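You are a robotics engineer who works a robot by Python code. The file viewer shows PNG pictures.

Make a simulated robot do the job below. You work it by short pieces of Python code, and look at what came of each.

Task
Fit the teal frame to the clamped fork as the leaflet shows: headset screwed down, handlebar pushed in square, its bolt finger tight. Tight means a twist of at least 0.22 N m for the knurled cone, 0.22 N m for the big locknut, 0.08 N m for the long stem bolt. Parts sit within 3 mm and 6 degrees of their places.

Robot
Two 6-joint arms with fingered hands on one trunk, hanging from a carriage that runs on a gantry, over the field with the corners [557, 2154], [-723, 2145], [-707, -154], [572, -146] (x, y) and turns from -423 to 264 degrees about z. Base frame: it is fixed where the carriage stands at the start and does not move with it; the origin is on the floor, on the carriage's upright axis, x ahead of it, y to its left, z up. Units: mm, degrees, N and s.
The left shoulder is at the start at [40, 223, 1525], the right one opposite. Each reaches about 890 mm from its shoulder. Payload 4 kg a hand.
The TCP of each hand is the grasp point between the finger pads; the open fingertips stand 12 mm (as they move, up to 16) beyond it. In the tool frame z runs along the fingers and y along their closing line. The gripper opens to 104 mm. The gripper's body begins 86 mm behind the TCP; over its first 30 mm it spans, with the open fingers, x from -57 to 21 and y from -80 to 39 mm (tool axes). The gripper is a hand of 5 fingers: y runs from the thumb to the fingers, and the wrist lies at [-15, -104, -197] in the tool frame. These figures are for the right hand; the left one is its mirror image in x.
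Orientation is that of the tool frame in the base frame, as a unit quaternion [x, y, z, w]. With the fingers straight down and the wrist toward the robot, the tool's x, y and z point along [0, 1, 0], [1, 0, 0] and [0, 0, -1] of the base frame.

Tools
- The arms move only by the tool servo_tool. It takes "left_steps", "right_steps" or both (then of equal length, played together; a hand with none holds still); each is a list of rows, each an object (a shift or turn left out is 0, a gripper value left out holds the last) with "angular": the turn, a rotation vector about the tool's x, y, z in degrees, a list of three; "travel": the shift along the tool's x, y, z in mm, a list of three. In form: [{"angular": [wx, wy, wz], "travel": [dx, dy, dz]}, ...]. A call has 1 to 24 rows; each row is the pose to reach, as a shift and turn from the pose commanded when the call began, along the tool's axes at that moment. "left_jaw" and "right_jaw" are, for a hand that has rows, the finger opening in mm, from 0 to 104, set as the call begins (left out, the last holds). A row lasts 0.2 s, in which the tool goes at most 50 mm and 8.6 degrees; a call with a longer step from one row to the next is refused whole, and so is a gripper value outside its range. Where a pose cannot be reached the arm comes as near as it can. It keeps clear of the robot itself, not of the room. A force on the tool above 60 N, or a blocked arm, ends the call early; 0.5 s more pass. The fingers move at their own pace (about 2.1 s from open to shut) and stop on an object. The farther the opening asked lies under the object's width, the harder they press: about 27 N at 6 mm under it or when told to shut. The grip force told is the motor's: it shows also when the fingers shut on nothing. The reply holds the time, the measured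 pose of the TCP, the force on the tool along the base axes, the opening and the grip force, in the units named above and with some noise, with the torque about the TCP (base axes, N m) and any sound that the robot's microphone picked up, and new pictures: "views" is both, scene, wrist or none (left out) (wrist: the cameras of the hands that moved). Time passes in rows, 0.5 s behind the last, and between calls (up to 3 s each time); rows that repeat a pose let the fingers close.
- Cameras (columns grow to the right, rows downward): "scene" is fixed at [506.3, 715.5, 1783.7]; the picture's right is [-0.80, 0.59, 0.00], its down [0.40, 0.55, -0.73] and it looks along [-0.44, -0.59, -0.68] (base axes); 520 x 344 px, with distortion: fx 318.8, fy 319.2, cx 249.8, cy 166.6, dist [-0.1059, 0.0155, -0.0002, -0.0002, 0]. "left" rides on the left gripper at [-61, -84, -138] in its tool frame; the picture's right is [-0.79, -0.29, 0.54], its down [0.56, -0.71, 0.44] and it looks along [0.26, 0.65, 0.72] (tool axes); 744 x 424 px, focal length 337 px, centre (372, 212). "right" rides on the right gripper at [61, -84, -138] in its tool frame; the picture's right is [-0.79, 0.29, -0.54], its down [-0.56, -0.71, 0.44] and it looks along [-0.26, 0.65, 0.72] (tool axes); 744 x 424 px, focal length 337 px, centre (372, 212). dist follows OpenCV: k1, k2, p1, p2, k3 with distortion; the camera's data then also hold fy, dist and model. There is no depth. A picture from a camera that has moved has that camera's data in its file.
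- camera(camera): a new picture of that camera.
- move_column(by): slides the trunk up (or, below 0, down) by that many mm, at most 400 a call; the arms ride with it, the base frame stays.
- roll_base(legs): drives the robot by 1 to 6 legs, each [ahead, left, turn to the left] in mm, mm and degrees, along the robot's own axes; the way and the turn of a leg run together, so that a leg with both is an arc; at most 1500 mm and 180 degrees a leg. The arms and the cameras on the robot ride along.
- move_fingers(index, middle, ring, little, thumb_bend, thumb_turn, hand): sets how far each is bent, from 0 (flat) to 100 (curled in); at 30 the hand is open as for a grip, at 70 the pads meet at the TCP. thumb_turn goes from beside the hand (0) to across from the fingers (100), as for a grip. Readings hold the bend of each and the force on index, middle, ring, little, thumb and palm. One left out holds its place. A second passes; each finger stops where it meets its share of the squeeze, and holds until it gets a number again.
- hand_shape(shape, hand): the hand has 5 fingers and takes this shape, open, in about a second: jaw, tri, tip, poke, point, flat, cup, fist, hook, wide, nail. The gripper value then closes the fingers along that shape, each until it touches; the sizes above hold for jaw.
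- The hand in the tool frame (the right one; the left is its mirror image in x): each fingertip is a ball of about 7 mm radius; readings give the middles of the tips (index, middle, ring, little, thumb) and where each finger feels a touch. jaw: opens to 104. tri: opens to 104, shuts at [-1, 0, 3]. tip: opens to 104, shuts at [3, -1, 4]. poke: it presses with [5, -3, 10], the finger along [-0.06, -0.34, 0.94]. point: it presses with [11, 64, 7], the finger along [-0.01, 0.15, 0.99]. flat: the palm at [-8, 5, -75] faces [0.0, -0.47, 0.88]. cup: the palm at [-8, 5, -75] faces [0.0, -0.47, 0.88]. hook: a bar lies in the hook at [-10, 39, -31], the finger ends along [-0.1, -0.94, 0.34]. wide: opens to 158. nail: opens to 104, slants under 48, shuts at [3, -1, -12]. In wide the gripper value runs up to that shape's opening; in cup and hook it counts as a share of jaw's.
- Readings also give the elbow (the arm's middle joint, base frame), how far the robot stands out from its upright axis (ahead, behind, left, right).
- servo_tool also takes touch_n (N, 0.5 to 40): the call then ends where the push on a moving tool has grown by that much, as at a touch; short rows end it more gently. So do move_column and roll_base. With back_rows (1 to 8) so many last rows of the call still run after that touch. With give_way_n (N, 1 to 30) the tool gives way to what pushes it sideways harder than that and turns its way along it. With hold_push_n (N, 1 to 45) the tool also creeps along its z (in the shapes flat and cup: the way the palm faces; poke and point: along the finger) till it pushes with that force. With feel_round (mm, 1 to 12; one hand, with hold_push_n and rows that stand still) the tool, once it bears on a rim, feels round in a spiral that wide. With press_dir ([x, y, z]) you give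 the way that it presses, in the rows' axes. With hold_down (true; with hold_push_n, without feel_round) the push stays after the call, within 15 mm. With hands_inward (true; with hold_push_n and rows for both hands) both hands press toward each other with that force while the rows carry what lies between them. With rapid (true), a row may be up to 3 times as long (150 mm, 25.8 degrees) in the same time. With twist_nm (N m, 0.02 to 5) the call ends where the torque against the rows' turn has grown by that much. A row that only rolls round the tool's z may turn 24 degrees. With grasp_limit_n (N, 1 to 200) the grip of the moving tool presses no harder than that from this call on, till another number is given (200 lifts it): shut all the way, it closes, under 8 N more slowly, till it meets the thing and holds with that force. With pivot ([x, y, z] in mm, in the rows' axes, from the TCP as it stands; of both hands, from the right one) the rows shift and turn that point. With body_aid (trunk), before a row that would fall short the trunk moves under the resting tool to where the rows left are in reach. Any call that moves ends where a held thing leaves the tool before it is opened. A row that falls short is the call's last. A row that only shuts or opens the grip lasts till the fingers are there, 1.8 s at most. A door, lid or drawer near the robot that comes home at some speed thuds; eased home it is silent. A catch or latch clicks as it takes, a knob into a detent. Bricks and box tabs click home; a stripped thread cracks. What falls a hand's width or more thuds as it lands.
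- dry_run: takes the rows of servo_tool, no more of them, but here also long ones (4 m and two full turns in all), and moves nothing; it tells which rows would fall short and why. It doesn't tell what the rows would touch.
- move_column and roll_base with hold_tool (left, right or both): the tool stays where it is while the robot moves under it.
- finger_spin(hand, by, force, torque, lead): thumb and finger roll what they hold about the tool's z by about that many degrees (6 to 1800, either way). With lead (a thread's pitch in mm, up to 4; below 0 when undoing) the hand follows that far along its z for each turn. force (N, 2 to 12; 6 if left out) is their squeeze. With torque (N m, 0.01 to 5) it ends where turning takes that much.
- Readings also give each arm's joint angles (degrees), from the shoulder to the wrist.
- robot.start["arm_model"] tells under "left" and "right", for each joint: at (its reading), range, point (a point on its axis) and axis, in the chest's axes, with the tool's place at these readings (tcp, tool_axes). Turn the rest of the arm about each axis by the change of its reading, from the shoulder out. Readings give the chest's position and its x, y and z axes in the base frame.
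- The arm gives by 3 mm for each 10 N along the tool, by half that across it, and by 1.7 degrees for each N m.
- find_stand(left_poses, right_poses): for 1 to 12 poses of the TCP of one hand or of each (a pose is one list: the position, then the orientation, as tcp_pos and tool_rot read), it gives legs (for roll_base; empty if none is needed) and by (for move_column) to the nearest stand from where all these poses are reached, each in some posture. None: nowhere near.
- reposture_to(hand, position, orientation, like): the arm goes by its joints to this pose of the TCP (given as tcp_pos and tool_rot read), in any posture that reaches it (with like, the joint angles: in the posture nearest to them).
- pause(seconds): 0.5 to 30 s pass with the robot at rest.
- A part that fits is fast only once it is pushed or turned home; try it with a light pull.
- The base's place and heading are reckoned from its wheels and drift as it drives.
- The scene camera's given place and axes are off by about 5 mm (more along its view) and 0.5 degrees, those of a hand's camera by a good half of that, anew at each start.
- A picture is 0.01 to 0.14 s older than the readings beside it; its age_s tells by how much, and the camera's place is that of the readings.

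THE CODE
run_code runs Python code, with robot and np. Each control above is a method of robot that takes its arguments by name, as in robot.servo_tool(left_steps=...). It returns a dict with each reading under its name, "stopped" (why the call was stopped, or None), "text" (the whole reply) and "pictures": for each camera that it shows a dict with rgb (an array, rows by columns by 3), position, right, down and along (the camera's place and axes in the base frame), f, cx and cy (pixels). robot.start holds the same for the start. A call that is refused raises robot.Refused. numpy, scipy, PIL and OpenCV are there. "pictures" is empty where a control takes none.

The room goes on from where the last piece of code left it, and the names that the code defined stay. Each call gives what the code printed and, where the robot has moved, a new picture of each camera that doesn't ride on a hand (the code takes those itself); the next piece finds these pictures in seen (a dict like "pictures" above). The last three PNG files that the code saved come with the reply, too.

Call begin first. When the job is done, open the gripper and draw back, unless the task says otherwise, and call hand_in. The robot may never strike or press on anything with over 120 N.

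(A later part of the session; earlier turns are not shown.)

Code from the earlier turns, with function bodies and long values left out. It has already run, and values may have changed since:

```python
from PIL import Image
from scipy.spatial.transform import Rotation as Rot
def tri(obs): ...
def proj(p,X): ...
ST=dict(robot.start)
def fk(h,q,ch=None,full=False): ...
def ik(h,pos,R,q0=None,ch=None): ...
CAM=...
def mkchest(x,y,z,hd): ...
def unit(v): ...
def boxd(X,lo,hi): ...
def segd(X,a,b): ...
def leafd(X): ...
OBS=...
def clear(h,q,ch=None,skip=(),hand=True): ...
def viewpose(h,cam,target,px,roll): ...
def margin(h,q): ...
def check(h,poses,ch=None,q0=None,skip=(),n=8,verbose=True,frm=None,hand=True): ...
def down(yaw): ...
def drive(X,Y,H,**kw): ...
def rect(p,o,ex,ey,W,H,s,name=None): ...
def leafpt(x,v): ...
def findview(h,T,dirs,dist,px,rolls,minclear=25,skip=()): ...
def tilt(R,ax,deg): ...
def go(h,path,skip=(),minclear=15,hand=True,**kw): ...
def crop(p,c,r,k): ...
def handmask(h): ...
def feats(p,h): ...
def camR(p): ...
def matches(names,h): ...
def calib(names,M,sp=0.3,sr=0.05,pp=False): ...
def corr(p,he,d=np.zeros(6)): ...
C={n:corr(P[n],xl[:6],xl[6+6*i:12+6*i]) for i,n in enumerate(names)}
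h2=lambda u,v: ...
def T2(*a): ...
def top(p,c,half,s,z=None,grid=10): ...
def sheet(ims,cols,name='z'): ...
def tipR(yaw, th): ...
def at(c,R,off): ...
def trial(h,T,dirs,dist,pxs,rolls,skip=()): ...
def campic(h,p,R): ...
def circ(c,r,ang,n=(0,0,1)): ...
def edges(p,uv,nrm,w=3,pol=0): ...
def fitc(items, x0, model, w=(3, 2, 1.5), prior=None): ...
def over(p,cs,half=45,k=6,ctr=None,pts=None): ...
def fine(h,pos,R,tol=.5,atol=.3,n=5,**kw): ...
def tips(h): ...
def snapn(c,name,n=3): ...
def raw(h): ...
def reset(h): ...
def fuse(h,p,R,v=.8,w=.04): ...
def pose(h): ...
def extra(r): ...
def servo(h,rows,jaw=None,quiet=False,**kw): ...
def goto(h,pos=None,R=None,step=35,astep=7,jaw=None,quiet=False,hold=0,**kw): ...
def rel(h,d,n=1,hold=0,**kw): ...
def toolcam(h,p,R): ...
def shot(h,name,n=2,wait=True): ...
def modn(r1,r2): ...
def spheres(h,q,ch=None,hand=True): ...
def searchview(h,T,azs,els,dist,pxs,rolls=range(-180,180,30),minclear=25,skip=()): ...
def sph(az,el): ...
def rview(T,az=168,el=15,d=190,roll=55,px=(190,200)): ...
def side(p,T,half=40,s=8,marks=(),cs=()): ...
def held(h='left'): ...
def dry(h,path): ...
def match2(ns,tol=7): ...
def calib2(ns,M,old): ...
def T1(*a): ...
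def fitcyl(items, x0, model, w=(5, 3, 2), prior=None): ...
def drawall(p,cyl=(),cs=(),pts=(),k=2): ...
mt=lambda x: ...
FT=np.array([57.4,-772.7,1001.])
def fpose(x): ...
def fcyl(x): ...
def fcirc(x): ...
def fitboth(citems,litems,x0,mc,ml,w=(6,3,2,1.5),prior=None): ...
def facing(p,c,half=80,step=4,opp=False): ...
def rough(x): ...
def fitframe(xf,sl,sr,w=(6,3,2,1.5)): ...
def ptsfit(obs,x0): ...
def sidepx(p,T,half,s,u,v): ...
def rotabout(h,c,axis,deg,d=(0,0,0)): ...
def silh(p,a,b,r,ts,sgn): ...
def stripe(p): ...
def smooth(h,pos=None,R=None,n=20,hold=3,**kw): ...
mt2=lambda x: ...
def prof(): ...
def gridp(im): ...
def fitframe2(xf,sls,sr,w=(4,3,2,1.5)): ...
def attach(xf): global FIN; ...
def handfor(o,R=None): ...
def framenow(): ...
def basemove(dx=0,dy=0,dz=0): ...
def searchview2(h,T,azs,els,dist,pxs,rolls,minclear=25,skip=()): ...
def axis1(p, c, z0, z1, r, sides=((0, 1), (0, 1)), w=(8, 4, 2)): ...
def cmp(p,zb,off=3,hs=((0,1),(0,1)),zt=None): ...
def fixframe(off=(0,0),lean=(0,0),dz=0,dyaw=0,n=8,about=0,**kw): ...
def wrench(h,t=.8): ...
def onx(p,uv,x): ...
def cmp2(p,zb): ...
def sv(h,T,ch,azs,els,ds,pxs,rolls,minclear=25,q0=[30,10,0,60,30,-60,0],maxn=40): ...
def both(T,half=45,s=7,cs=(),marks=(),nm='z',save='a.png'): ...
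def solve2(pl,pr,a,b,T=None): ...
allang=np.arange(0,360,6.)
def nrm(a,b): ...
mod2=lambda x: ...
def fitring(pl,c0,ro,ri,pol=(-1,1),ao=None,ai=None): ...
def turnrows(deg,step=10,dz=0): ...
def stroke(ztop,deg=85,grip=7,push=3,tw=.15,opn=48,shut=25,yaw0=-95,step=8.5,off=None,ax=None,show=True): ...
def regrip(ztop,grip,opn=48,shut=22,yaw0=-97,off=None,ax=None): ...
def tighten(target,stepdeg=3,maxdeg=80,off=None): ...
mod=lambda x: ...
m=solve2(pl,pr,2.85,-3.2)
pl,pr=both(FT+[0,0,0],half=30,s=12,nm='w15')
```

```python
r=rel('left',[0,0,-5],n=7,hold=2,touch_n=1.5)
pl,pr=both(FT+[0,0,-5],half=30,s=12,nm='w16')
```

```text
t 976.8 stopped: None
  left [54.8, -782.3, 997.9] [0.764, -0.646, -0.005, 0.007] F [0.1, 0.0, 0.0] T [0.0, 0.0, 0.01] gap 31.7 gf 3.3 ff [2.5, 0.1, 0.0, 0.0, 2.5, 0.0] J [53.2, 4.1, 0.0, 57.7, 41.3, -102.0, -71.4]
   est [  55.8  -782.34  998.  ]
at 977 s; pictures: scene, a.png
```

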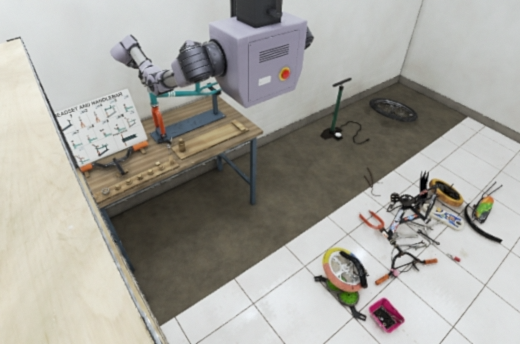

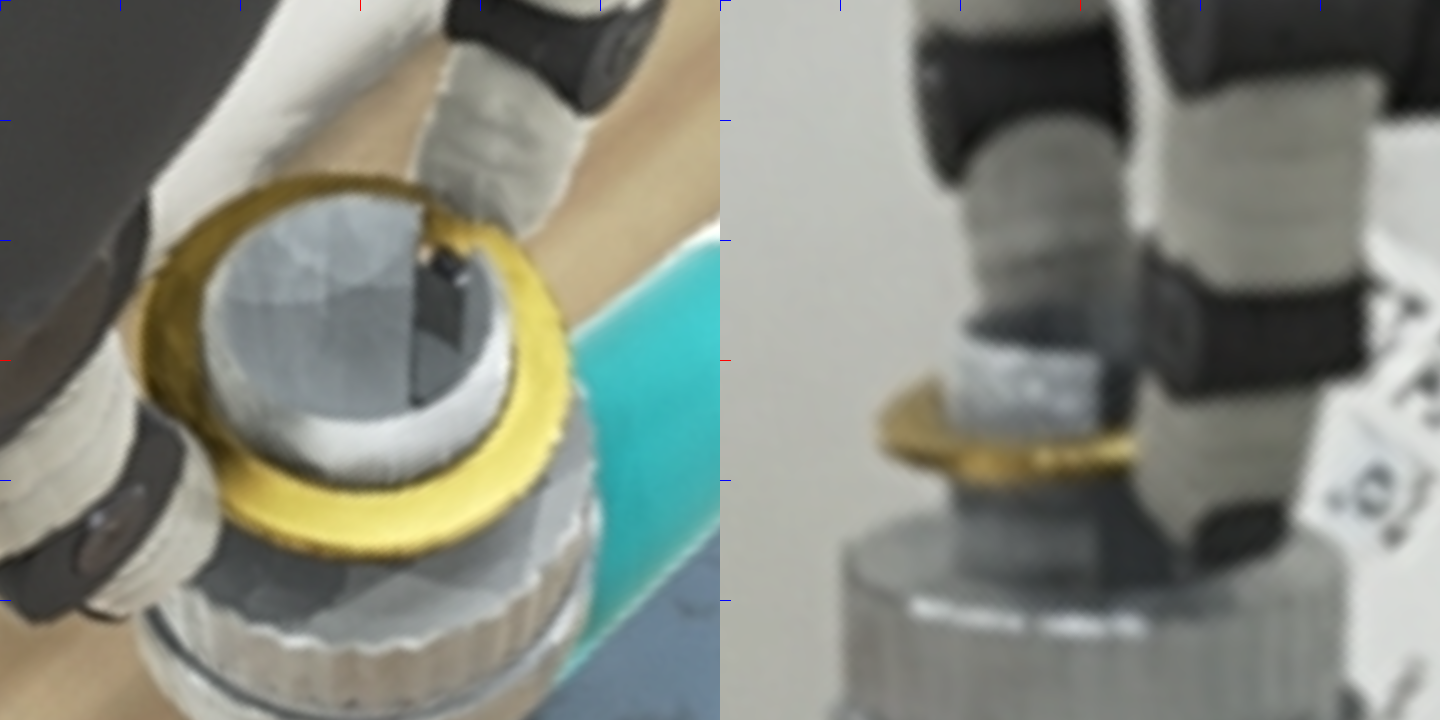

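```python
r=rel('left',[0,0.3,-10],n=10,hold=1,touch_n=1.5)
print(held()[0])
r=rel('left',[0,0,0.4],n=1,hold=4,jaw=50)
r=rel('left',[0,0,35],n=4,hold=1)
pl,pr=both(FT+[0,0,-12],half=30,s=12,nm='w17')
```

```text
t 980.0 stopped: stopped in row 11 (left hand): the force on the tool changed by as much as was asked; the commanded pose now lies on the row's line, as far along as the tool got
  left [56.8, -782.1, 990.1] [0.764, -0.646, -0.005, 0.007] F [0.1, -1.2, 0.1] T [0.01, 0.02, 0.0] gap 31.8 gf 2.9 ff [3.4, 0.0, 0.0, 0.0, 2.5, 0.1] J [53.1, 4.0, 0.0, 56.5, 41.1, -101.0, -72.2]
   est [  55.83 -782.17  990.1 ]
   >> ["stopped in row 11 (left hand): the force on the tool changed by as much as was asked; the commanded pose now lies on the row's line, as far along as the tool got"]
[  56.38 -774.7   986.21]
t 982.1 stopped: None
  left [53.8, -781.6, 990.6] [0.764, -0.646, -0.005, 0.007] F [1.0, 0.0, -0.4] T [-0.01, 0.03, 0.02] gap 50.1 gf 0.0 ff [0.0, 0.0, 0.1, 0.1, 0.1, 0.0] J [53.1, 4.0, 0.0, 56.6, 41.1, -101.1, -72.1]
   est [  55.05 -781.95  990.54]
t 983.4 stopped: None
  left [55.3, -782.1, 1025.8] [0.764, -0.646, -0.005, 0.007] F [0.6, -0.7, 0.3] T [-0.01, -0.02, 0.01] gap 50.1 gf 0.0 ff [0.0, 0.0, 0.1, 0.1, 0.0, 0.1] J [54.3, 4.2, 0.0, 60.6, 42.0, -105.1, -68.7]
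   est [  55.14 -782.   1025.63]
at 984 s; pictures: scene, a.png
```

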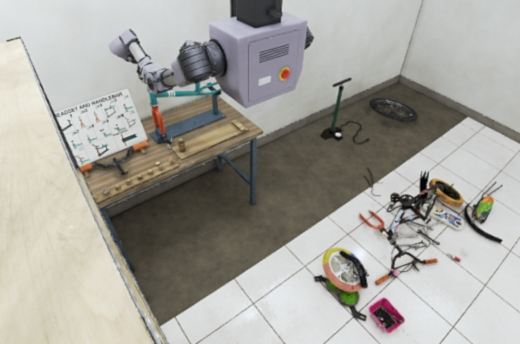

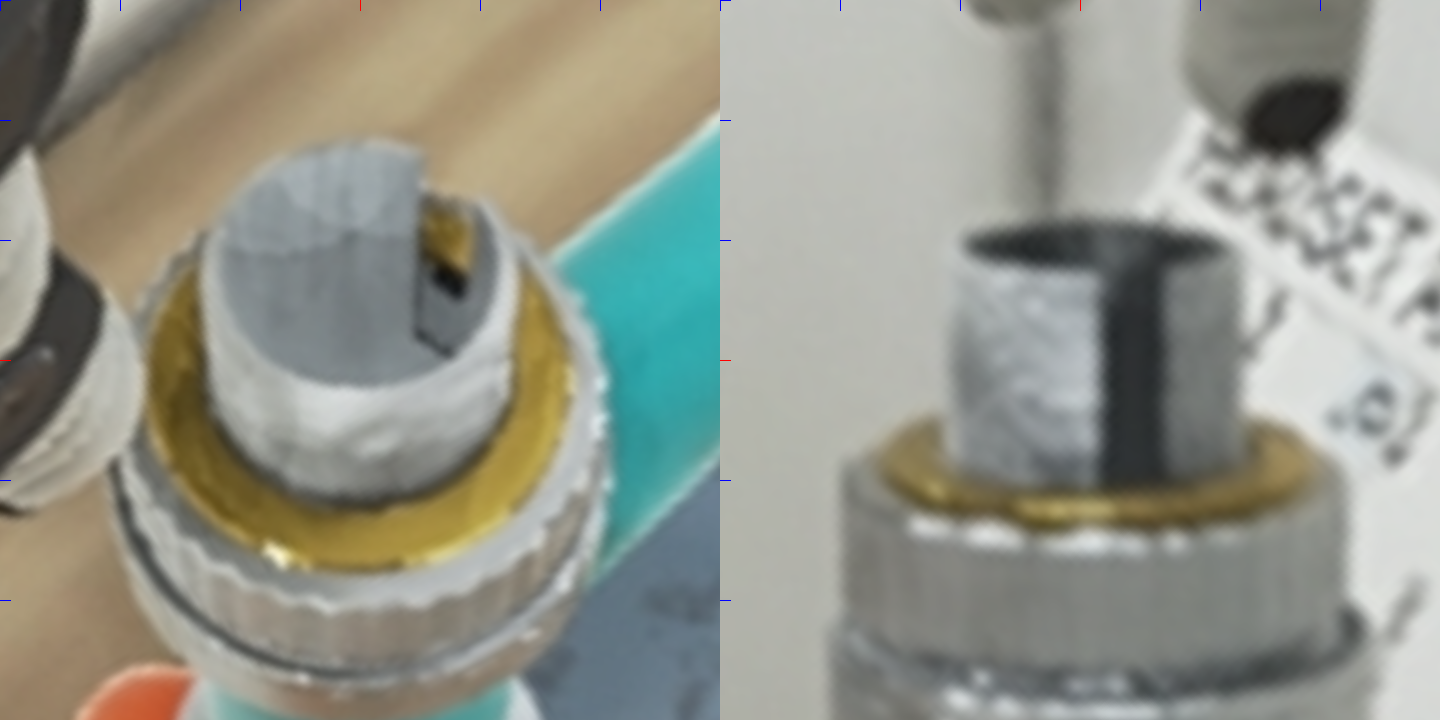

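```python
Rk=down(-90)
r=go('left',[(np.array([130,-700,1040.]),down(-120)),(np.array([150,-660,900.]),Rk),(np.array([140,-660,770.]),Rk)],jaw=60)
pl=shot('left','x1',n=4)
cbk=np.array([65,-695,676.])
Image.fromarray(pl['rgb']).save('b.png')
Image.fromarray(np.hstack([top(pl,cbk,60,6),side(pl,cbk,60,6)])).save('a.png')
```

```text
check left err 0.0 margin 10 dq 14 clear (16, 'fork', 'f0') q [  7.   2.   0.  84.   2. -54.  -0.]
t 989.4 stopped: None
  left [137.8, -655.7, 772.5] [1.0, 0.0, 0.001, -0.001] F [0.1, 0.4, -0.4] T [-0.01, 0.01, -0.01] gap 59.1 gf 0.1 ff [0.1, 0.0, 0.0, 0.0, 0.1, 0.1] J [6.1, 1.9, 0.0, 85.7, 2.0, -54.8, -0.2]
at 990 s; pictures: scene, b.png, a.png
```

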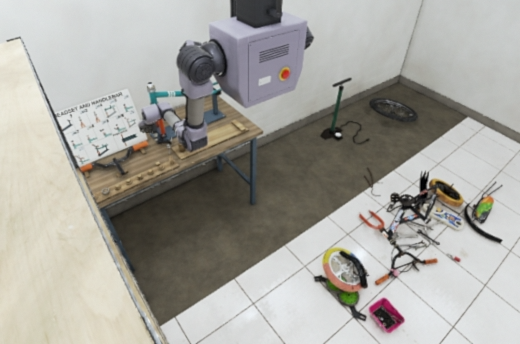

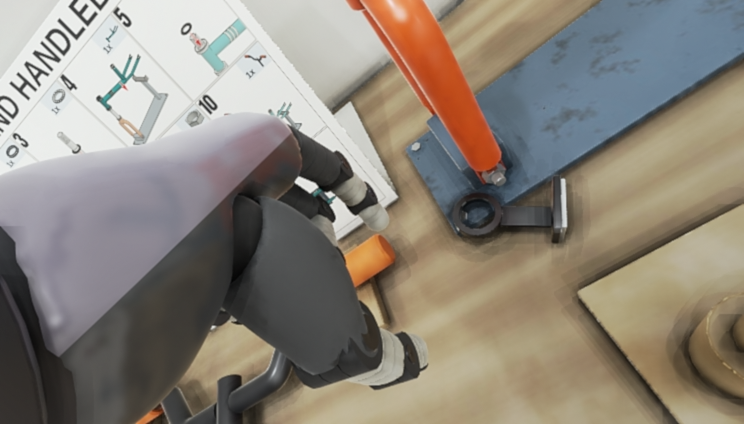

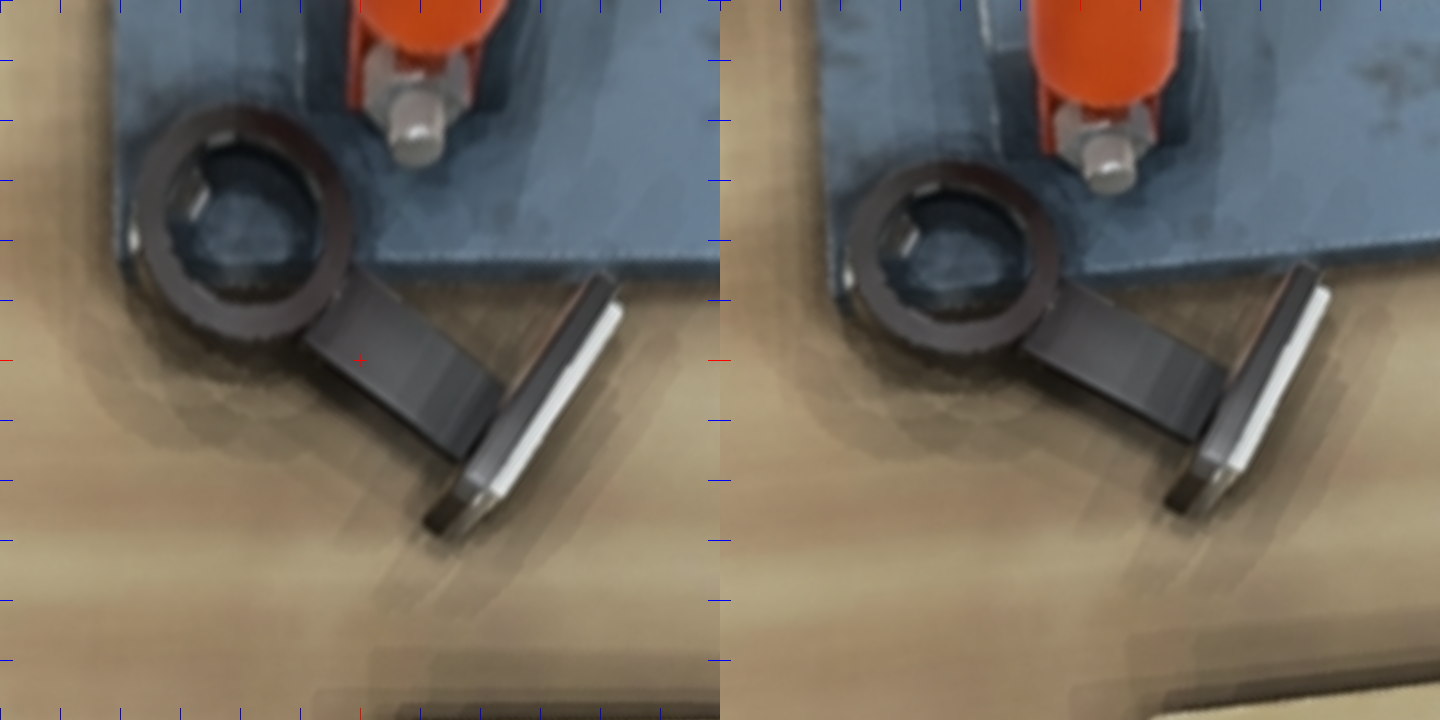

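```python
ch=None
o=sv('left',cbk+[0,0,5],None,(45,60),(20,30,40),(170,200),((560,200),(500,260)),range(-60,61,30),minclear=18,q0=ST['left_joint angles'],maxn=30)
```

```text
0 45 20 200 (500, 260) 60 [  80. -688.  750.] [  18.   16.    0.   52.   98.  -65. -164.] (31, 'fork', 'f0')
at 990 s; pictures: none, as the robot has not moved
```

```python
cands=[]
for yaw in (-150,-165):
  for tx in (0,15,30):
    for ty in (0,15,30):
        R=tilt(tilt(down(yaw),'x',-tx),'y',ty)
        for tp in ([95,-665,735],[110,-680,750]):
            q,e=ik('left',np.array(tp,float),R);cam=np.array(tp)+R@CAM['left']['p'];d=cam-cbk
            pc=toolcam('left',np.array(tp,float),R);uv=proj(pc,cbk[None])[0]
            if e<1: print(len(cands),yaw,tx,ty,tp,'az %d el %d d %d'%(np.degrees(np.arctan2(d[1],d[0])),np.degrees(np.arcsin(d[2]/np.linalg.norm(d))),np.linalg.norm(d)),uv.round(),q.round(),clear('left',q));cands.append((np.array(tp,float),R))
```

```text
0 -150 0 0 [95, -665, 735] az 59 el 53 d 244 [394. 262.] [ 21.   7.   0.  64.  42. -71. -71.] (11, 'fork', 'palm')
1 -150 0 0 [110, -680, 750] az 51 el 56 d 254 [423. 248.] [ 24.   9.   0.  63.  43. -72. -71.] (11, 'fork', 'f0')
2 -150 0 15 [95, -665, 735] az 70 el 47 d 240 [412. 250.] [ 12.   5.   0.  77.  34. -60. -74.] (13, 'fork', 'f3')
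3 -150 0 15 [110, -680, 750] az 63 el 50 d 246 [442. 232.] [ 14.   6.   0.  76.  35. -62. -74.] (18, 'fork', 'palm')
4 -150 0 30 [95, -665, 735] az 76 el 39 d 234 [428. 237.] [  5.   1.   0.  82.  28. -47. -82.] (-12, 'bolt', 'cam')
5 -150 0 30 [110, -680, 750] az 70 el 43 d 237 [458. 213.] [  7.   3.   0.  82.  29. -49. -81.] (11, 'bolt', 'cam')
6 -150 15 0 [95, -665, 735] az 54 el 44 d 243 [407. 285.] [ 19.  13.   0.  61.  65. -66. -82.] (25, 'fork', 'f2')
7 -150 15 0 [110, -680, 750] az 47 el 47 d 252 [440. 275.] [ 22.  15.   0.  59.  66. -68. -82.] (17, 'fork', 'f0')
8 -150 15 15 [95, -665, 735] az 64 el 39 d 239 [429. 272.] [  9.  11.   0.  75.  60. -54. -85.] (12, 'bolt', 'cam')
9 -150 15 15 [110, -680, 750] az 58 el 42 d 244 [463. 257.] [ 12.  13.   0.  74.  61. -55. -84.] (18, 'fork', 'f0')
10 -150 15 30 [95, -665, 735] az 72 el 32 d 232 [448. 257.] [  2.   8.   0.  81.  56. -40. -93.] (-22, 'bolt', 'cam')
11 -150 15 30 [110, -680, 750] az 66 el 36 d 233 [482. 237.] [  4.  10.   0.  81.  56. -41. -91.] (0, 'bolt', 'cam')
12 -150 30 0 [95, -665, 735] az 51 el 34 d 239 [420. 309.] [  24.   17.    0.   45.   89.  -67. -102.] (35, 'fork', 'f0')
13 -150 30 0 [110, -680, 750] az 45 el 37 d 247 [456. 304.] [  27.   19.    0.   42.   89.  -69. -102.] (21, 'fork', 'f0')
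14 -150 30 15 [95, -665, 735] az 61 el 30 d 234 [444. 296.] [  11.   17.    0.   65.   90.  -52. -105.] (17, 'bolt', 'cam')
15 -150 30 15 [110, -680, 750] az 55 el 34 d 238 [482. 286.] [  13.   18.    0.   64.   90.  -54. -103.] (19, 'fork', 'f0')
16 -150 30 30 [95, -665, 735] az 70 el 24 d 226 [465. 280.] [   3.   15.    0.   72.   95.  -39. -117.] (-10, 'bolt', 'cam')
17 -150 30 30 [110, -680, 750] az 64 el 28 d 226 [505. 265.] [   5.   17.    0.   73.   94.  -39. -114.] (6, 'bolt', 'cam')
18 -165 0 0 [95, -665, 735] az 49 el 53 d 245 [384. 274.] [ 28.   8.   0.  54.  44. -78. -86.] (3, 'fork', 'f3')
19 -165 0 0 [110, -680, 750] az 40 el 55 d 257 [409. 256.] [ 31.   9.   0.  51.  45. -79. -87.] (10, 'fork', 'palm')
20 -165 0 15 [95, -665, 735] az 58 el 46 d 243 [404. 264.] [ 16.   7.   0.  71.  42. -68. -90.] (7, 'fork', 'f3')
21 -165 0 15 [110, -680, 750] az 51 el 49 d 251 [430. 241.] [ 19.   9.   0.  70.  44. -70. -90.] (14, 'fork', 'f3')
22 -165 0 30 [95, -665, 735] az 64 el 38 d 238 [423. 251.] [  8.   6.   0.  80.  42. -56. -98.] (10, 'bolt', 'cam')
23 -165 0 30 [110, -680, 750] az 58 el 41 d 243 [447. 224.] [ 10.   8.   0.  79.  44. -58. -98.] (15, 'fork', 'f3')
24 -165 15 0 [95, -665, 735] az 43 el 44 d 243 [397. 296.] [ 31.  13.   0.  42.  65. -77. -99.] (15, 'fork', 'f3')
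25 -165 15 0 [110, -680, 750] az 36 el 46 d 255 [426. 283.] [  36.   14.    0.   37.   66.  -78. -101.] (26, 'fork', 'f0')
26 -165 15 15 [95, -665, 735] az 52 el 38 d 241 [420. 285.] [  17.   14.    0.   65.   67.  -66. -100.] (20, 'fork', 'f3')
27 -165 15 15 [110, -680, 750] az 46 el 41 d 249 [450. 267.] [  20.   15.    0.   63.   68.  -68. -100.] (27, 'fork', 'f0')
28 -165 15 30 [95, -665, 735] az 60 el 31 d 235 [441. 271.] [   8.   13.    0.   74.   70.  -53. -109.] (20, 'bolt', 'cam')
29 -165 15 30 [110, -680, 750] az 54 el 35 d 240 [471. 248.] [  10.   15.    0.   74.   70.  -54. -108.] (25, 'fork', 'f0')
30 -165 30 15 [95, -665, 735] az 49 el 30 d 236 [433. 309.] [  24.   18.    0.   45.   91.  -70. -118.] (34, 'fork', 'f3')
31 -165 30 15 [110, -680, 750] az 43 el 33 d 243 [468. 295.] [  27.   19.    0.   42.   91.  -71. -118.] (28, 'fork', 'f0')
32 -165 30 30 [95, -665, 735] az 57 el 24 d 230 [456. 294.] [  12.   18.    0.   59.   98.  -57. -126.] (32, 'bolt', 'cam')
33 -165 30 30 [110, -680, 750] az 52 el 27 d 233 [492. 275.] [  14.   19.    0.   58.   98.  -58. -125.] (26, 'fork', 'f0')
at 990 s; pictures: none, as the robot has not moved
```

```python
pv1=cands[32];mid=(np.array([150,-640,790.]),cands[30][1])
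r=go('left',[mid,(pv1[0]+[25,0,10],pv1[1]),pv1],minclear=18)
p2=shot('left','x2',n=4)
Image.fromarray(p2['rgb']).save('b.png')
Image.fromarray(side(p2,cbk,55,10)[250:850]).save('a.png')
```

```text
check left err 0.0 margin 29 dq 17 clear (32, 'bolt', 'cam') q [  12.   18.    0.   59.   98.  -57. -126.]
t 994.8 stopped: None
  left [96.1, -665.4, 734.6] [0.782, -0.513, 0.046, 0.349] F [1.0, 0.2, -0.3] T [-0.03, 0.01, 0.02] gap 59.1 gf 0.0 ff [0.1, 0.0, 0.0, 0.1, 0.0, 0.1] J [12.5, 17.8, 0.0, 58.6, 98.6, -56.7, -126.6]
at 995 s; pictures: scene, b.png, a.png
```

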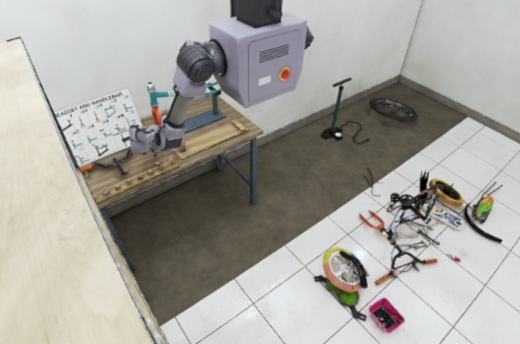

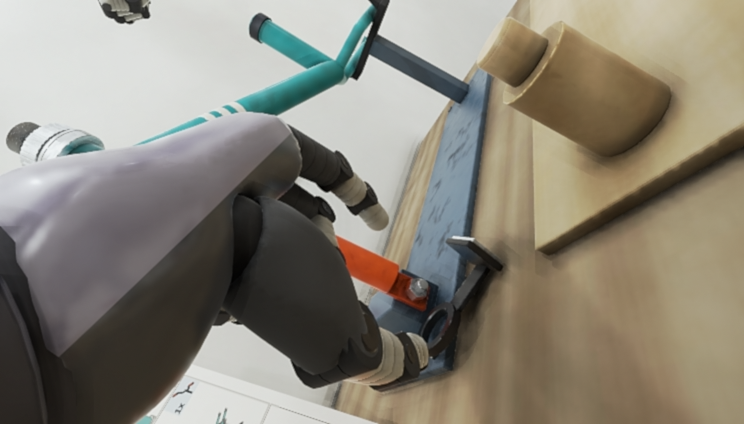

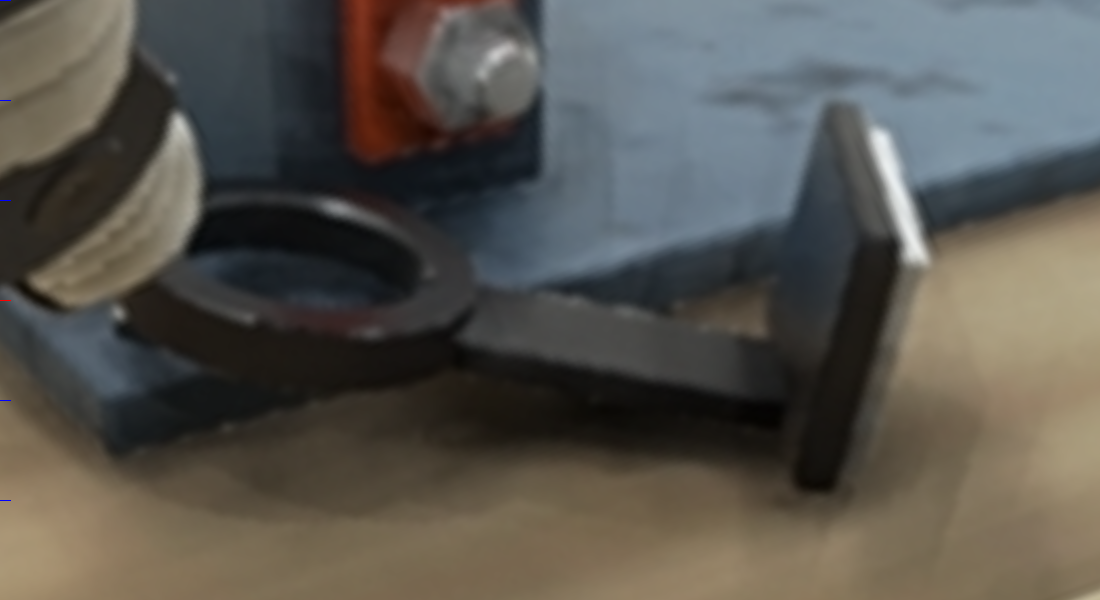

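```python
P1=C['x1'];P2=C['x2']
Image.fromarray(np.clip(top(P1,cbk,55,10).astype(float)*1.6,0,255).astype(np.uint8)[100:900]).save('a.png')
```

```text
at 995 s; pictures: a.png
```

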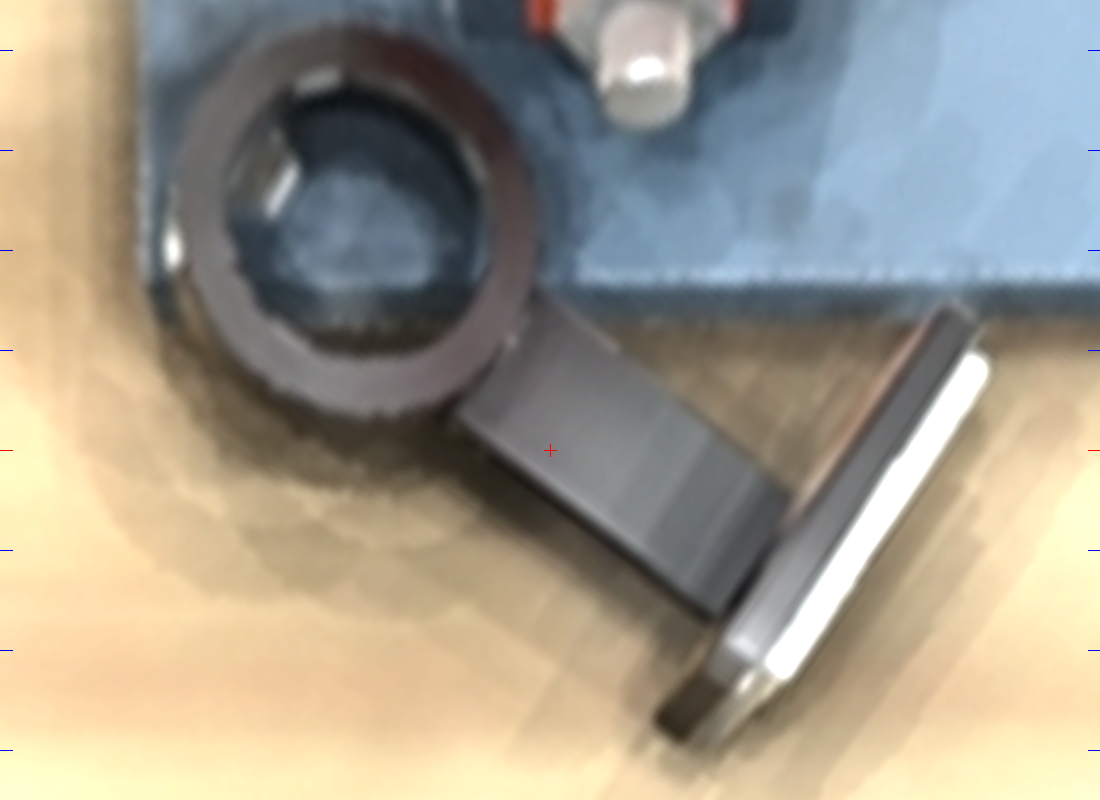

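```python
def toppx(p,c,half,s,u,v): return proj(p,np.array([[c[0]+half-u/s,c[1]-half+v/s,c[2]]]))[0]
def T2(a,b): return tri([(P1,*toppx(P1,cbk,55,10,a[0],a[1]+100)),(P2,*sidepx(P2,cbk,55,10,b[0],b[1]+250))])
pts={'ftop':T2((962,312),(843,105)),'ntop':T2((735,652),(877,240)),'nbot':T2((668,732),(815,490)),'armn0':T2((458,408),(462,335)),'armn1':T2((715,607),(785,402)),'armf0':T2((550,295),(490,290))}
for k,v in pts.items(): print(k,v)
mod3=lambda x:[(x[:3],18.5,nrm(x[3],x[4])),(x[:3],13.25,nrm(x[3],x[4]))]
x,e=fitc([(P1,0,allang,0),(P1,1,allang,0),(P2,0,np.arange(150,290,6.),0),(P2,1,allang,0)],[83,-713,681,-.16,.11],mod3,w=(3,2,1.5),prior=[5,5,5,.2,.2]);print(x,e)
Image.fromarray(np.clip(np.hstack([side(P1,cbk,50,7,cs=mod3(x),marks=[v[0] for v in pts.values()]),side(P2,cbk,50,7,cs=mod3(x),marks=[v[0] for v in pts.values()])])*1.4,0,255).astype(np.uint8)).save('a.png')
```

```text
ftop (array([  25.63, -700.66,  687.93]), [1.5, 1.5])
ntop (array([  47.38, -668.45,  688.37]), [1.2, 1.2])
nbot (array([  50.78, -671.47,  661.61]), [1.3, 1.3])
armn0 (array([  73.35, -700.26,  672.52]), [1.1, 1.1])
armn1 (array([  46.08, -682.94,  665.15]), [1.6, 1.6])
armf0 (array([  63.52, -712.25,  670.83]), [1.6, 1.6])
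[  83.88 -715.45  679.94   -0.2     0.06] 0.3091658943078598
at 995 s; pictures: a.png
```

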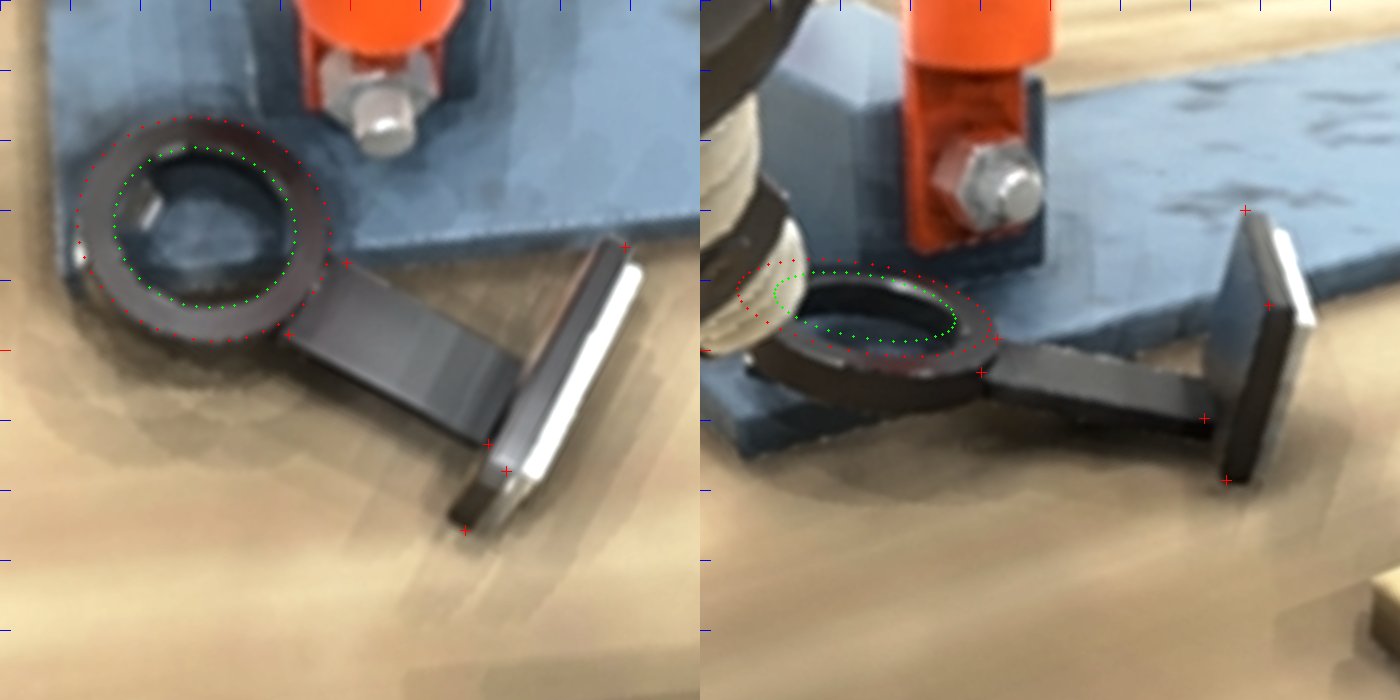

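```python
r=go('left',[(pv1[0]+[25,0,10],pv1[1]),mid,(np.array([160,-640,830.]),down(-90))],minclear=15,jaw=92)
r=rel('left',[0,0,0],n=1,hold=3,quiet=True)
print(ST['left_fingertips'],ST['left_finger_gap'])
r=rel('left',[0,0,0],n=1,hold=4,jaw=76,quiet=True)
ft=np.array(ST['left_fingertips']);print(ft,ST['left_finger_gap'])
r=rel('left',[0,0,0],n=1,hold=4,jaw=92,quiet=True)
def legd(X):
    return np.minimum.reduce([segd(X,[57,-771,850],[57,-771,992])-16,segd(X,[57,-732,715],[57,-732,820])-11,segd(X,[57,-732,820],[57,-760,850])-11,segd(X,[57,-815,700],[57,-815,830])-11,segd(X,[57,-735,695],[57,-716,695])-9,boxd(X,[45,-815,660],[72,-735,705])])
OBS['fork']=legd
Image.fromarray(np.hstack([over(P1,[]) if False else P1['rgb'],P2['rgb']])).save('a.png')
def T3(a,b): return tri([(P1,*a),(P2,*b)])
print('axle end',tri([(P1,*toppx(P1,cbk,55,10,645,200)),(P2,*sidepx(P2,cbk,55,10,505,328))]))
```

```text
check left err 0.0 margin 29 dq 19 clear (37, 'bar', 'f4') q [  4.   6.   0.  99.   6. -66.   1.]
t 1000.8 stopped: None
  left [160.2, -640.9, 830.3] [1.0, -0.002, -0.001, -0.002] F [-0.1, 0.0, 0.1] T [0.01, -0.05, -0.04] gap 91.8 gf 0.1 ff [0.0, 0.0, 0.0, 0.0, 0.1, 0.0] J [3.7, 6.3, 0.0, 99.1, 6.0, -65.9, 0.9]
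[[-9.9, 52.0, 4.4], [10.5, -4.0, -47.4], [26.5, -8.2, -55.4], [41.5, -10.9, -61.5], [-0.5, -54.3, 3.1]] 91.8
[[-10.3  44.    4.9]
 [ 10.5  -4.  -47.4]
 [ 26.6  -6.9 -55.4]
 [ 41.5 -10.9 -61.5]
 [  0.3 -45.8   3.8]] 79.1
axle end (array([  56.35, -719.21,  691.1 ]), [0.9, 0.9])
at 1005 s; pictures: scene, a.png
```

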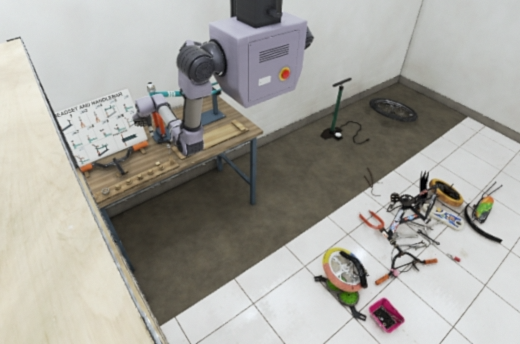

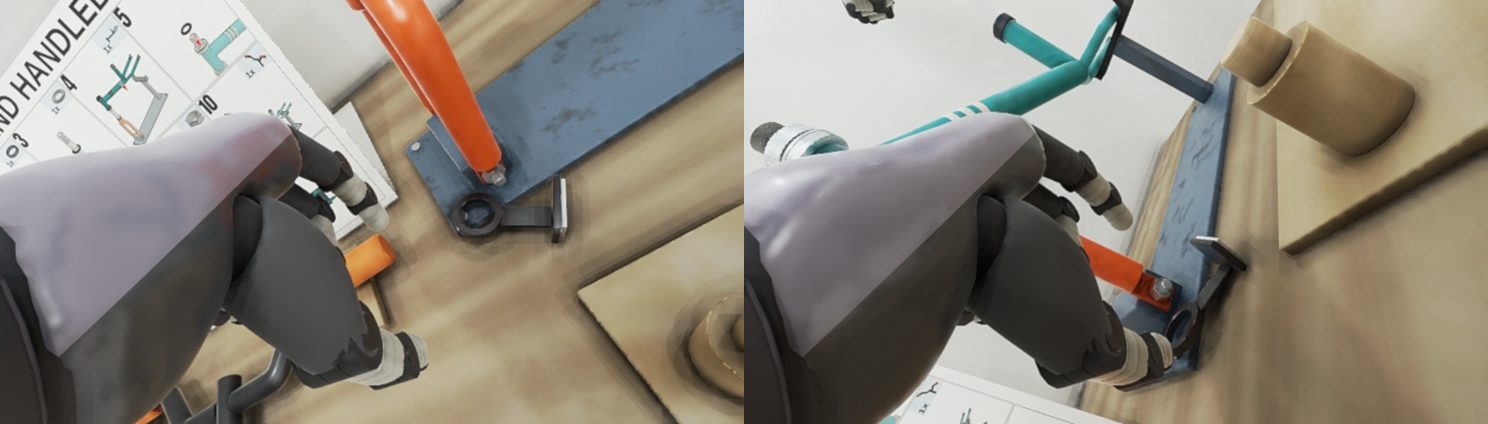

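```python
It=np.array([-10.2,44,4.7]);Tt=np.array([0,-45.5,3.6])
def bgrip(o,hd,pitch,th,roll=0):
    Rb_=Rot.from_euler('ZYX',[hd,pitch,roll],degrees=True).as_matrix()
    Iw=o+Rb_@[-25,0,0];Tw=o+Rb_@[64,0,10]
    uw=unit(Iw-Tw);zw=-Rb_[:,2];zw=unit(zw-uw*(zw@uw));W=np.column_stack([np.cross(uw,zw),uw,zw])
    ut=unit(It-Tt);zt=unit(np.array([0,0,1.])-ut*ut[2]);G=np.column_stack([np.cross(ut,zt),ut,zt])
    R=tilt(W,'y',-th)@G.T
    return (Iw+Tw)/2-R@(It+Tt)/2,R
ob=np.array([83.5,-714.5,678.5])
for th in (10,18,26):
  for bx,cz in ((-200,1280),(-250,1280),(-250,1230)):
    ch=mkchest(bx,-135,cz,-90);p,R=bgrip(ob,146,11,th);q,e=ik('left',p,R,[10,10,0,80,0,-50,0],ch)
    print('pick',th,bx,cz,round(e),q.round(),clear('left',q,ch,skip=('bench',)),clear('left',q,ch))
for th in (10,18,26):
  for bx,cz in ((-146,1330),(-146,1400),(-146,1450),(-60,1400),(-60,1460)):
    ch=mkchest(bx,-135,cz,-90);s=''
    for z in (1030,985):
        p,R=bgrip(np.array([56,-774,z]),0.5,0,th);q,e=ik('left',p,R,[50,5,0,60,40,-100,-70],ch);s+=' | %d %s'%(e,q.round())
    print('place',th,bx,cz,s)
```

```text
pick 10 -200 1280 0 [ 17.  -8.   0.  52. -53. -52.  94.] (19, 'fork', 'palm') (0, 'bench', 'f4')
pick 10 -250 1280 0 [ 17.  -3.   0.  53. -47. -50.  91.] (19, 'fork', 'palm') (0, 'bench', 'f4')
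pick 10 -250 1230 0 [ 15.  -4.   0.  66. -42. -58.  81.] (19, 'fork', 'palm') (0, 'bench', 'f4')
pick 18 -200 1280 0 [ 13.  -7.   0.  56. -51. -45.  97.] (30, 'fork', 'palm') (-1, 'bench', 'f4')
pick 18 -250 1280 0 [ 13.  -2.   0.  57. -44. -43.  94.] (30, 'fork', 'palm') (-1, 'bench', 'f4')
pick 18 -250 1230 0 [ 11.  -2.   0.  70. -38. -52.  84.] (30, 'fork', 'palm') (-1, 'bench', 'f4')
pick 26 -200 1280 0 [ 10.  -5.   0.  59. -50. -37. 103.] (31, 'fork', 'f0') (-1, 'bench', 'f4')
pick 26 -250 1280 0 [ 10.   0.   0.  59. -43. -35.  99.] (31, 'fork', 'f0') (-1, 'bench', 'f4')
pick 26 -250 1230 0 [  8.  -1.   0.  73. -35. -45.  88.] (31, 'fork', 'f0') (-1, 'bench', 'f4')
place 10 -146 1330  | 0 [  67.    3.    0.   38.   34. -108.  -72.] | 0 [  68.    3.    0.   27.   32. -100.  -78.]
place 10 -146 1400  | 2 [ 71.   3.   0.  17.  32. -93. -82.] | 12 [ 67.   3.   0.  17.  32. -88. -84.]
place 10 -146 1450  | 13 [ 67.   3.   0.  17.  32. -88. -84.] | 25 [ 63.   2.   0.  17.  32. -83. -86.]
place 10 -60 1400  | 0 [ 67.  -5.   0.  26.  29. -93. -73.] | 8 [ 67.  -5.   0.  16.  29. -85. -78.]
place 10 -60 1460  | 11 [ 66.  -5.   0.  16.  29. -83. -78.] | 24 [ 63.  -5.   0.  16.  29. -79. -81.]
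place 18 -146 1330  | 13 [  77.    3.    0.   17.   32. -103.  -74.] | 20 [ 73.   3.   0.  17.  32. -99. -76.]
place 18 -146 1400  | 24 [ 71.   3.   0.  17.  32. -97. -77.] | 34 [ 67.   2.   0.  17.  31. -92. -79.]
place 18 -146 1450  | 35 [ 67.   2.   0.  17.  31. -92. -79.] | 47 [ 63.   2.   0.  17.  31. -87. -81.]
place 18 -60 1400  | 20 [ 71.  -5.   0.  16.  30. -93. -71.] | 30 [ 67.  -5.   0.  16.  30. -89. -73.]
place 18 -60 1460  | 34 [ 66.  -5.   0.  16.  30. -87. -74.] | 46 [ 63.  -5.   0.  16.  29. -83. -76.]
place 26 -146 1330  | 35 [  76.    3.    0.   17.   33. -107.  -69.] | 42 [  73.    3.    0.   17.   32. -103.  -71.]
place 26 -146 1400  | 46 [  71.    3.    0.   17.   32. -100.  -73.] | 56 [ 67.   2.   0.  17.  32. -96. -75.]
place 26 -146 1450  | 57 [ 67.   2.   0.  17.  32. -96. -75.] | 70 [ 63.   2.   0.  17.  31. -91. -77.]
place 26 -60 1400  | 42 [ 71.  -4.   0.  17.  32. -97. -67.] | 52 [ 67.  -4.   0.  16.  31. -93. -69.]
place 26 -60 1460  | 56 [ 66.  -5.   0.  16.  31. -91. -70.] | 69 [ 63.  -5.   0.  16.  30. -87. -72.]
at 1005 s; pictures: none, as the robot has not moved
```

```python
pR,RR=pose('right')
r=go('right',[(pR+[-120,60,70],RR)])
r=go('left',[(np.array([220,-640,900.]),down(-70))])
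for t in (0,.5,1):
    ch=mkchest(-146-94*t,-135,1328-58*t,-90);print(clear('left',np.array(ST['left_joint angles']),ch),clear('right',np.array(ST['right_joint angles']),ch))
basemove(dx=-92,dz=-58)
pg,Rg=bgrip(ob,146,11,8)
pth=[(pg+[60,50,110],Rg),(pg+[8,12,45],Rg)]
check('left',pth);print(dry('left',pth+[(pg,Rg)])[:200])
```

```text
check right err 0.0 margin 24 dq 10 clear (106, 'frame', 'f4') q [ 31.  14.   0.  97.  89. -71. -63.]
t 1006.4 stopped: None
  right [-259.2, -748.4, 1141.1] [0.709, 0.54, 0.157, 0.425] F [-0.8, -0.2, -0.4] T [-0.02, -0.01, -0.02] gap 0.0 gf 0.1 ff [0.0, 0.1, 0.0, 0.1, 0.0, 0.0] J [30.7, 14.1, 0.0, 97.9, 89.3, -71.0, -62.5]
check left err 0.0 margin 32 dq 11 clear (108, 'bolt', 'f4') q [  6.  12.   0. 106.  -1. -77.  22.]
t 1007.4 stopped: None
  left [220.2, -638.9, 901.2] [0.985, 0.175, -0.001, 0.001] F [-0.2, -0.5, 0.7] T [-0.01, -0.02, 0.02] gap 94.1 gf 0.0 ff [0.0, 0.0, 0.0, 0.0, 0.1, 0.1] J [5.9, 12.3, 0.0, 106.3, -1.2, -77.4, 22.8]
(141, 'bolt', 'f4') (186, 'frame', 'f4')
(100, 'bolt', 'f4') (182, 'frame', 'f4')
(71, 'fork', 'f0') (192, 'frame', 'f4')
base [-238.5, -136.5, -89.8] None [-237.0, -135.5, 1270.4]
chest moved [-91.8  -0.2 -57.2]
left [2.71 0.01 1.56]
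right [ 1.57 -0.06  0.04]
check left err 0.0 margin 18 dq 13 clear (29, 'fork', 'palm') q [ 13.  -5.   0.  69. -43. -61.  80.]
every row is in reach
left fingertips at the last pose, as now bent (base frame): [[110.0, -731.0, 684.0], [70.0, -680.0, 728.0], [75.0, -663.0, 734.0], [80.0, -646.0, 737.0], [21.0, -674.0, 676.0]]
at 1011 s; pictures: scene
```

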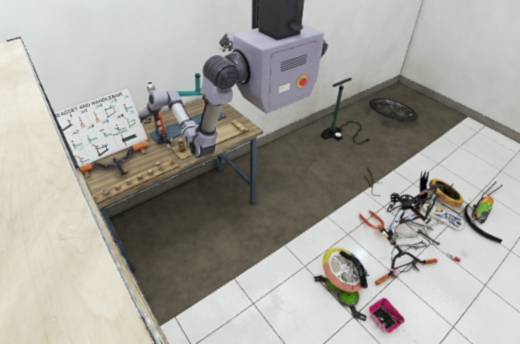

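```python
OBS['peg']=lambda X:segd(X,[20.6,-573.5,670],[20.6,-573.5,725])-22
r=go('left',pth,step=20,touch_n=5)
P3=shot('left','x3',n=4)
def bmodel(x):
    R=Rot.from_euler('ZYX',x[3:6],degrees=True).as_matrix();o=np.array(x[:3]);n=R[:,2]
    cs=[(o+2.5*n,18.5,n),(o+2.5*n,13.25,n)]
    mk=[o+R@v for v in ([53,-19.5,21],[53,19.5,21],[53,-19.5,-6],[53,19.5,-6],[17,7.7,0.5],[17,-7.7,0.5])]
    return cs,mk
xb=np.array([*ob,146,11,0]);cs,mk=bmodel(xb)
def br(im,g=1.5): return np.clip(im*g,0,255).astype(np.uint8)
Image.fromarray(br(np.hstack([side(q,cbk,55,4.5,cs=cs,marks=mk) for q in (P1,P2,P3)]))).save('a.png')
Image.fromarray(P3['rgb']).save('b.png')
```

```text
check left err 0.0 margin 18 dq 13 clear (29, 'fork', 'palm') q [ 13.  -5.   0.  69. -43. -61.  80.]
t 1017.4 stopped: None
  left [75.4, -685.5, 728.2] [0.854, 0.514, -0.046, 0.07] F [0.0, 1.0, -0.2] T [-0.02, 0.0, 0.02] gap 94.1 gf 0.0 ff [0.0, 0.1, 0.1, 0.0, 0.1, 0.1] J [13.2, -5.2, 0.0, 69.0, -43.3, -60.6, 79.6]
at 1018 s; pictures: scene, a.png, b.png
```

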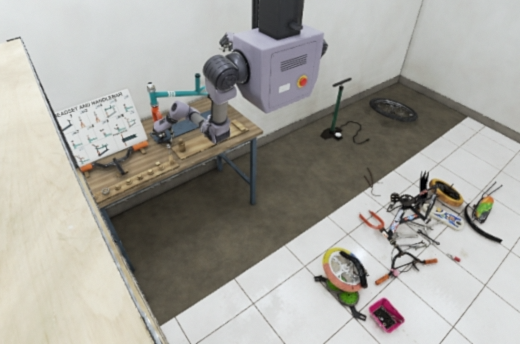

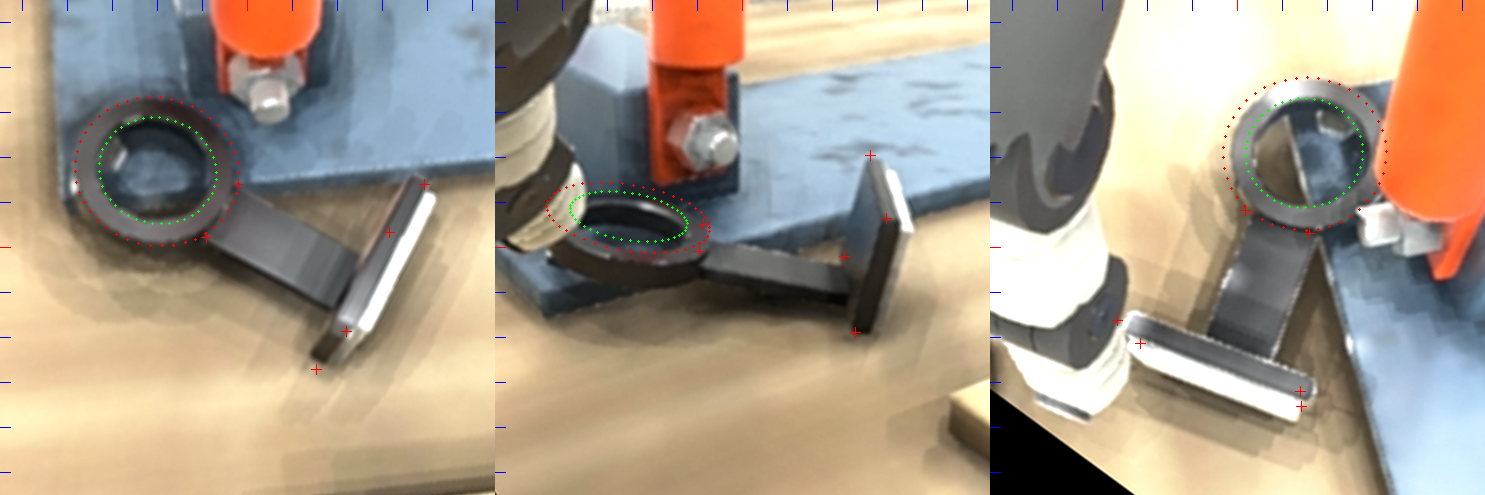

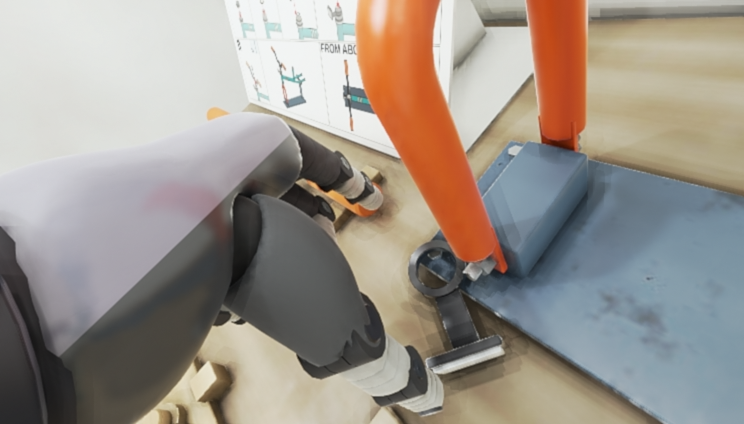

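```python
r=goto('left',pg+[3,5,22],Rg,step=6,touch_n=3,hold=1)
P4=shot('left','x4',n=4)
Image.fromarray(br(np.hstack([side(q,cbk,50,7.5,cs=cs,marks=mk) for q in (P3,P4)]),1.2)).save('a.png')
print(tips('left')[[0,4]])
```

```text
t 1019.4 stopped: None
  left [73.8, -694.3, 704.0] [0.853, 0.515, -0.046, 0.07] F [-1.0, -0.4, 0.2] T [0.0, -0.02, 0.04] gap 94.1 gf 0.1 ff [0.0, 0.1, 0.1, 0.0, 0.1, 0.0] J [15.3, -4.8, 0.0, 61.5, -45.2, -56.7, 84.0]
   est [  73.16 -693.72  704.76]
[[ 114.63 -727.24  705.58]
 [  25.78 -668.16  697.27]]
at 1020 s; pictures: scene, a.png
```

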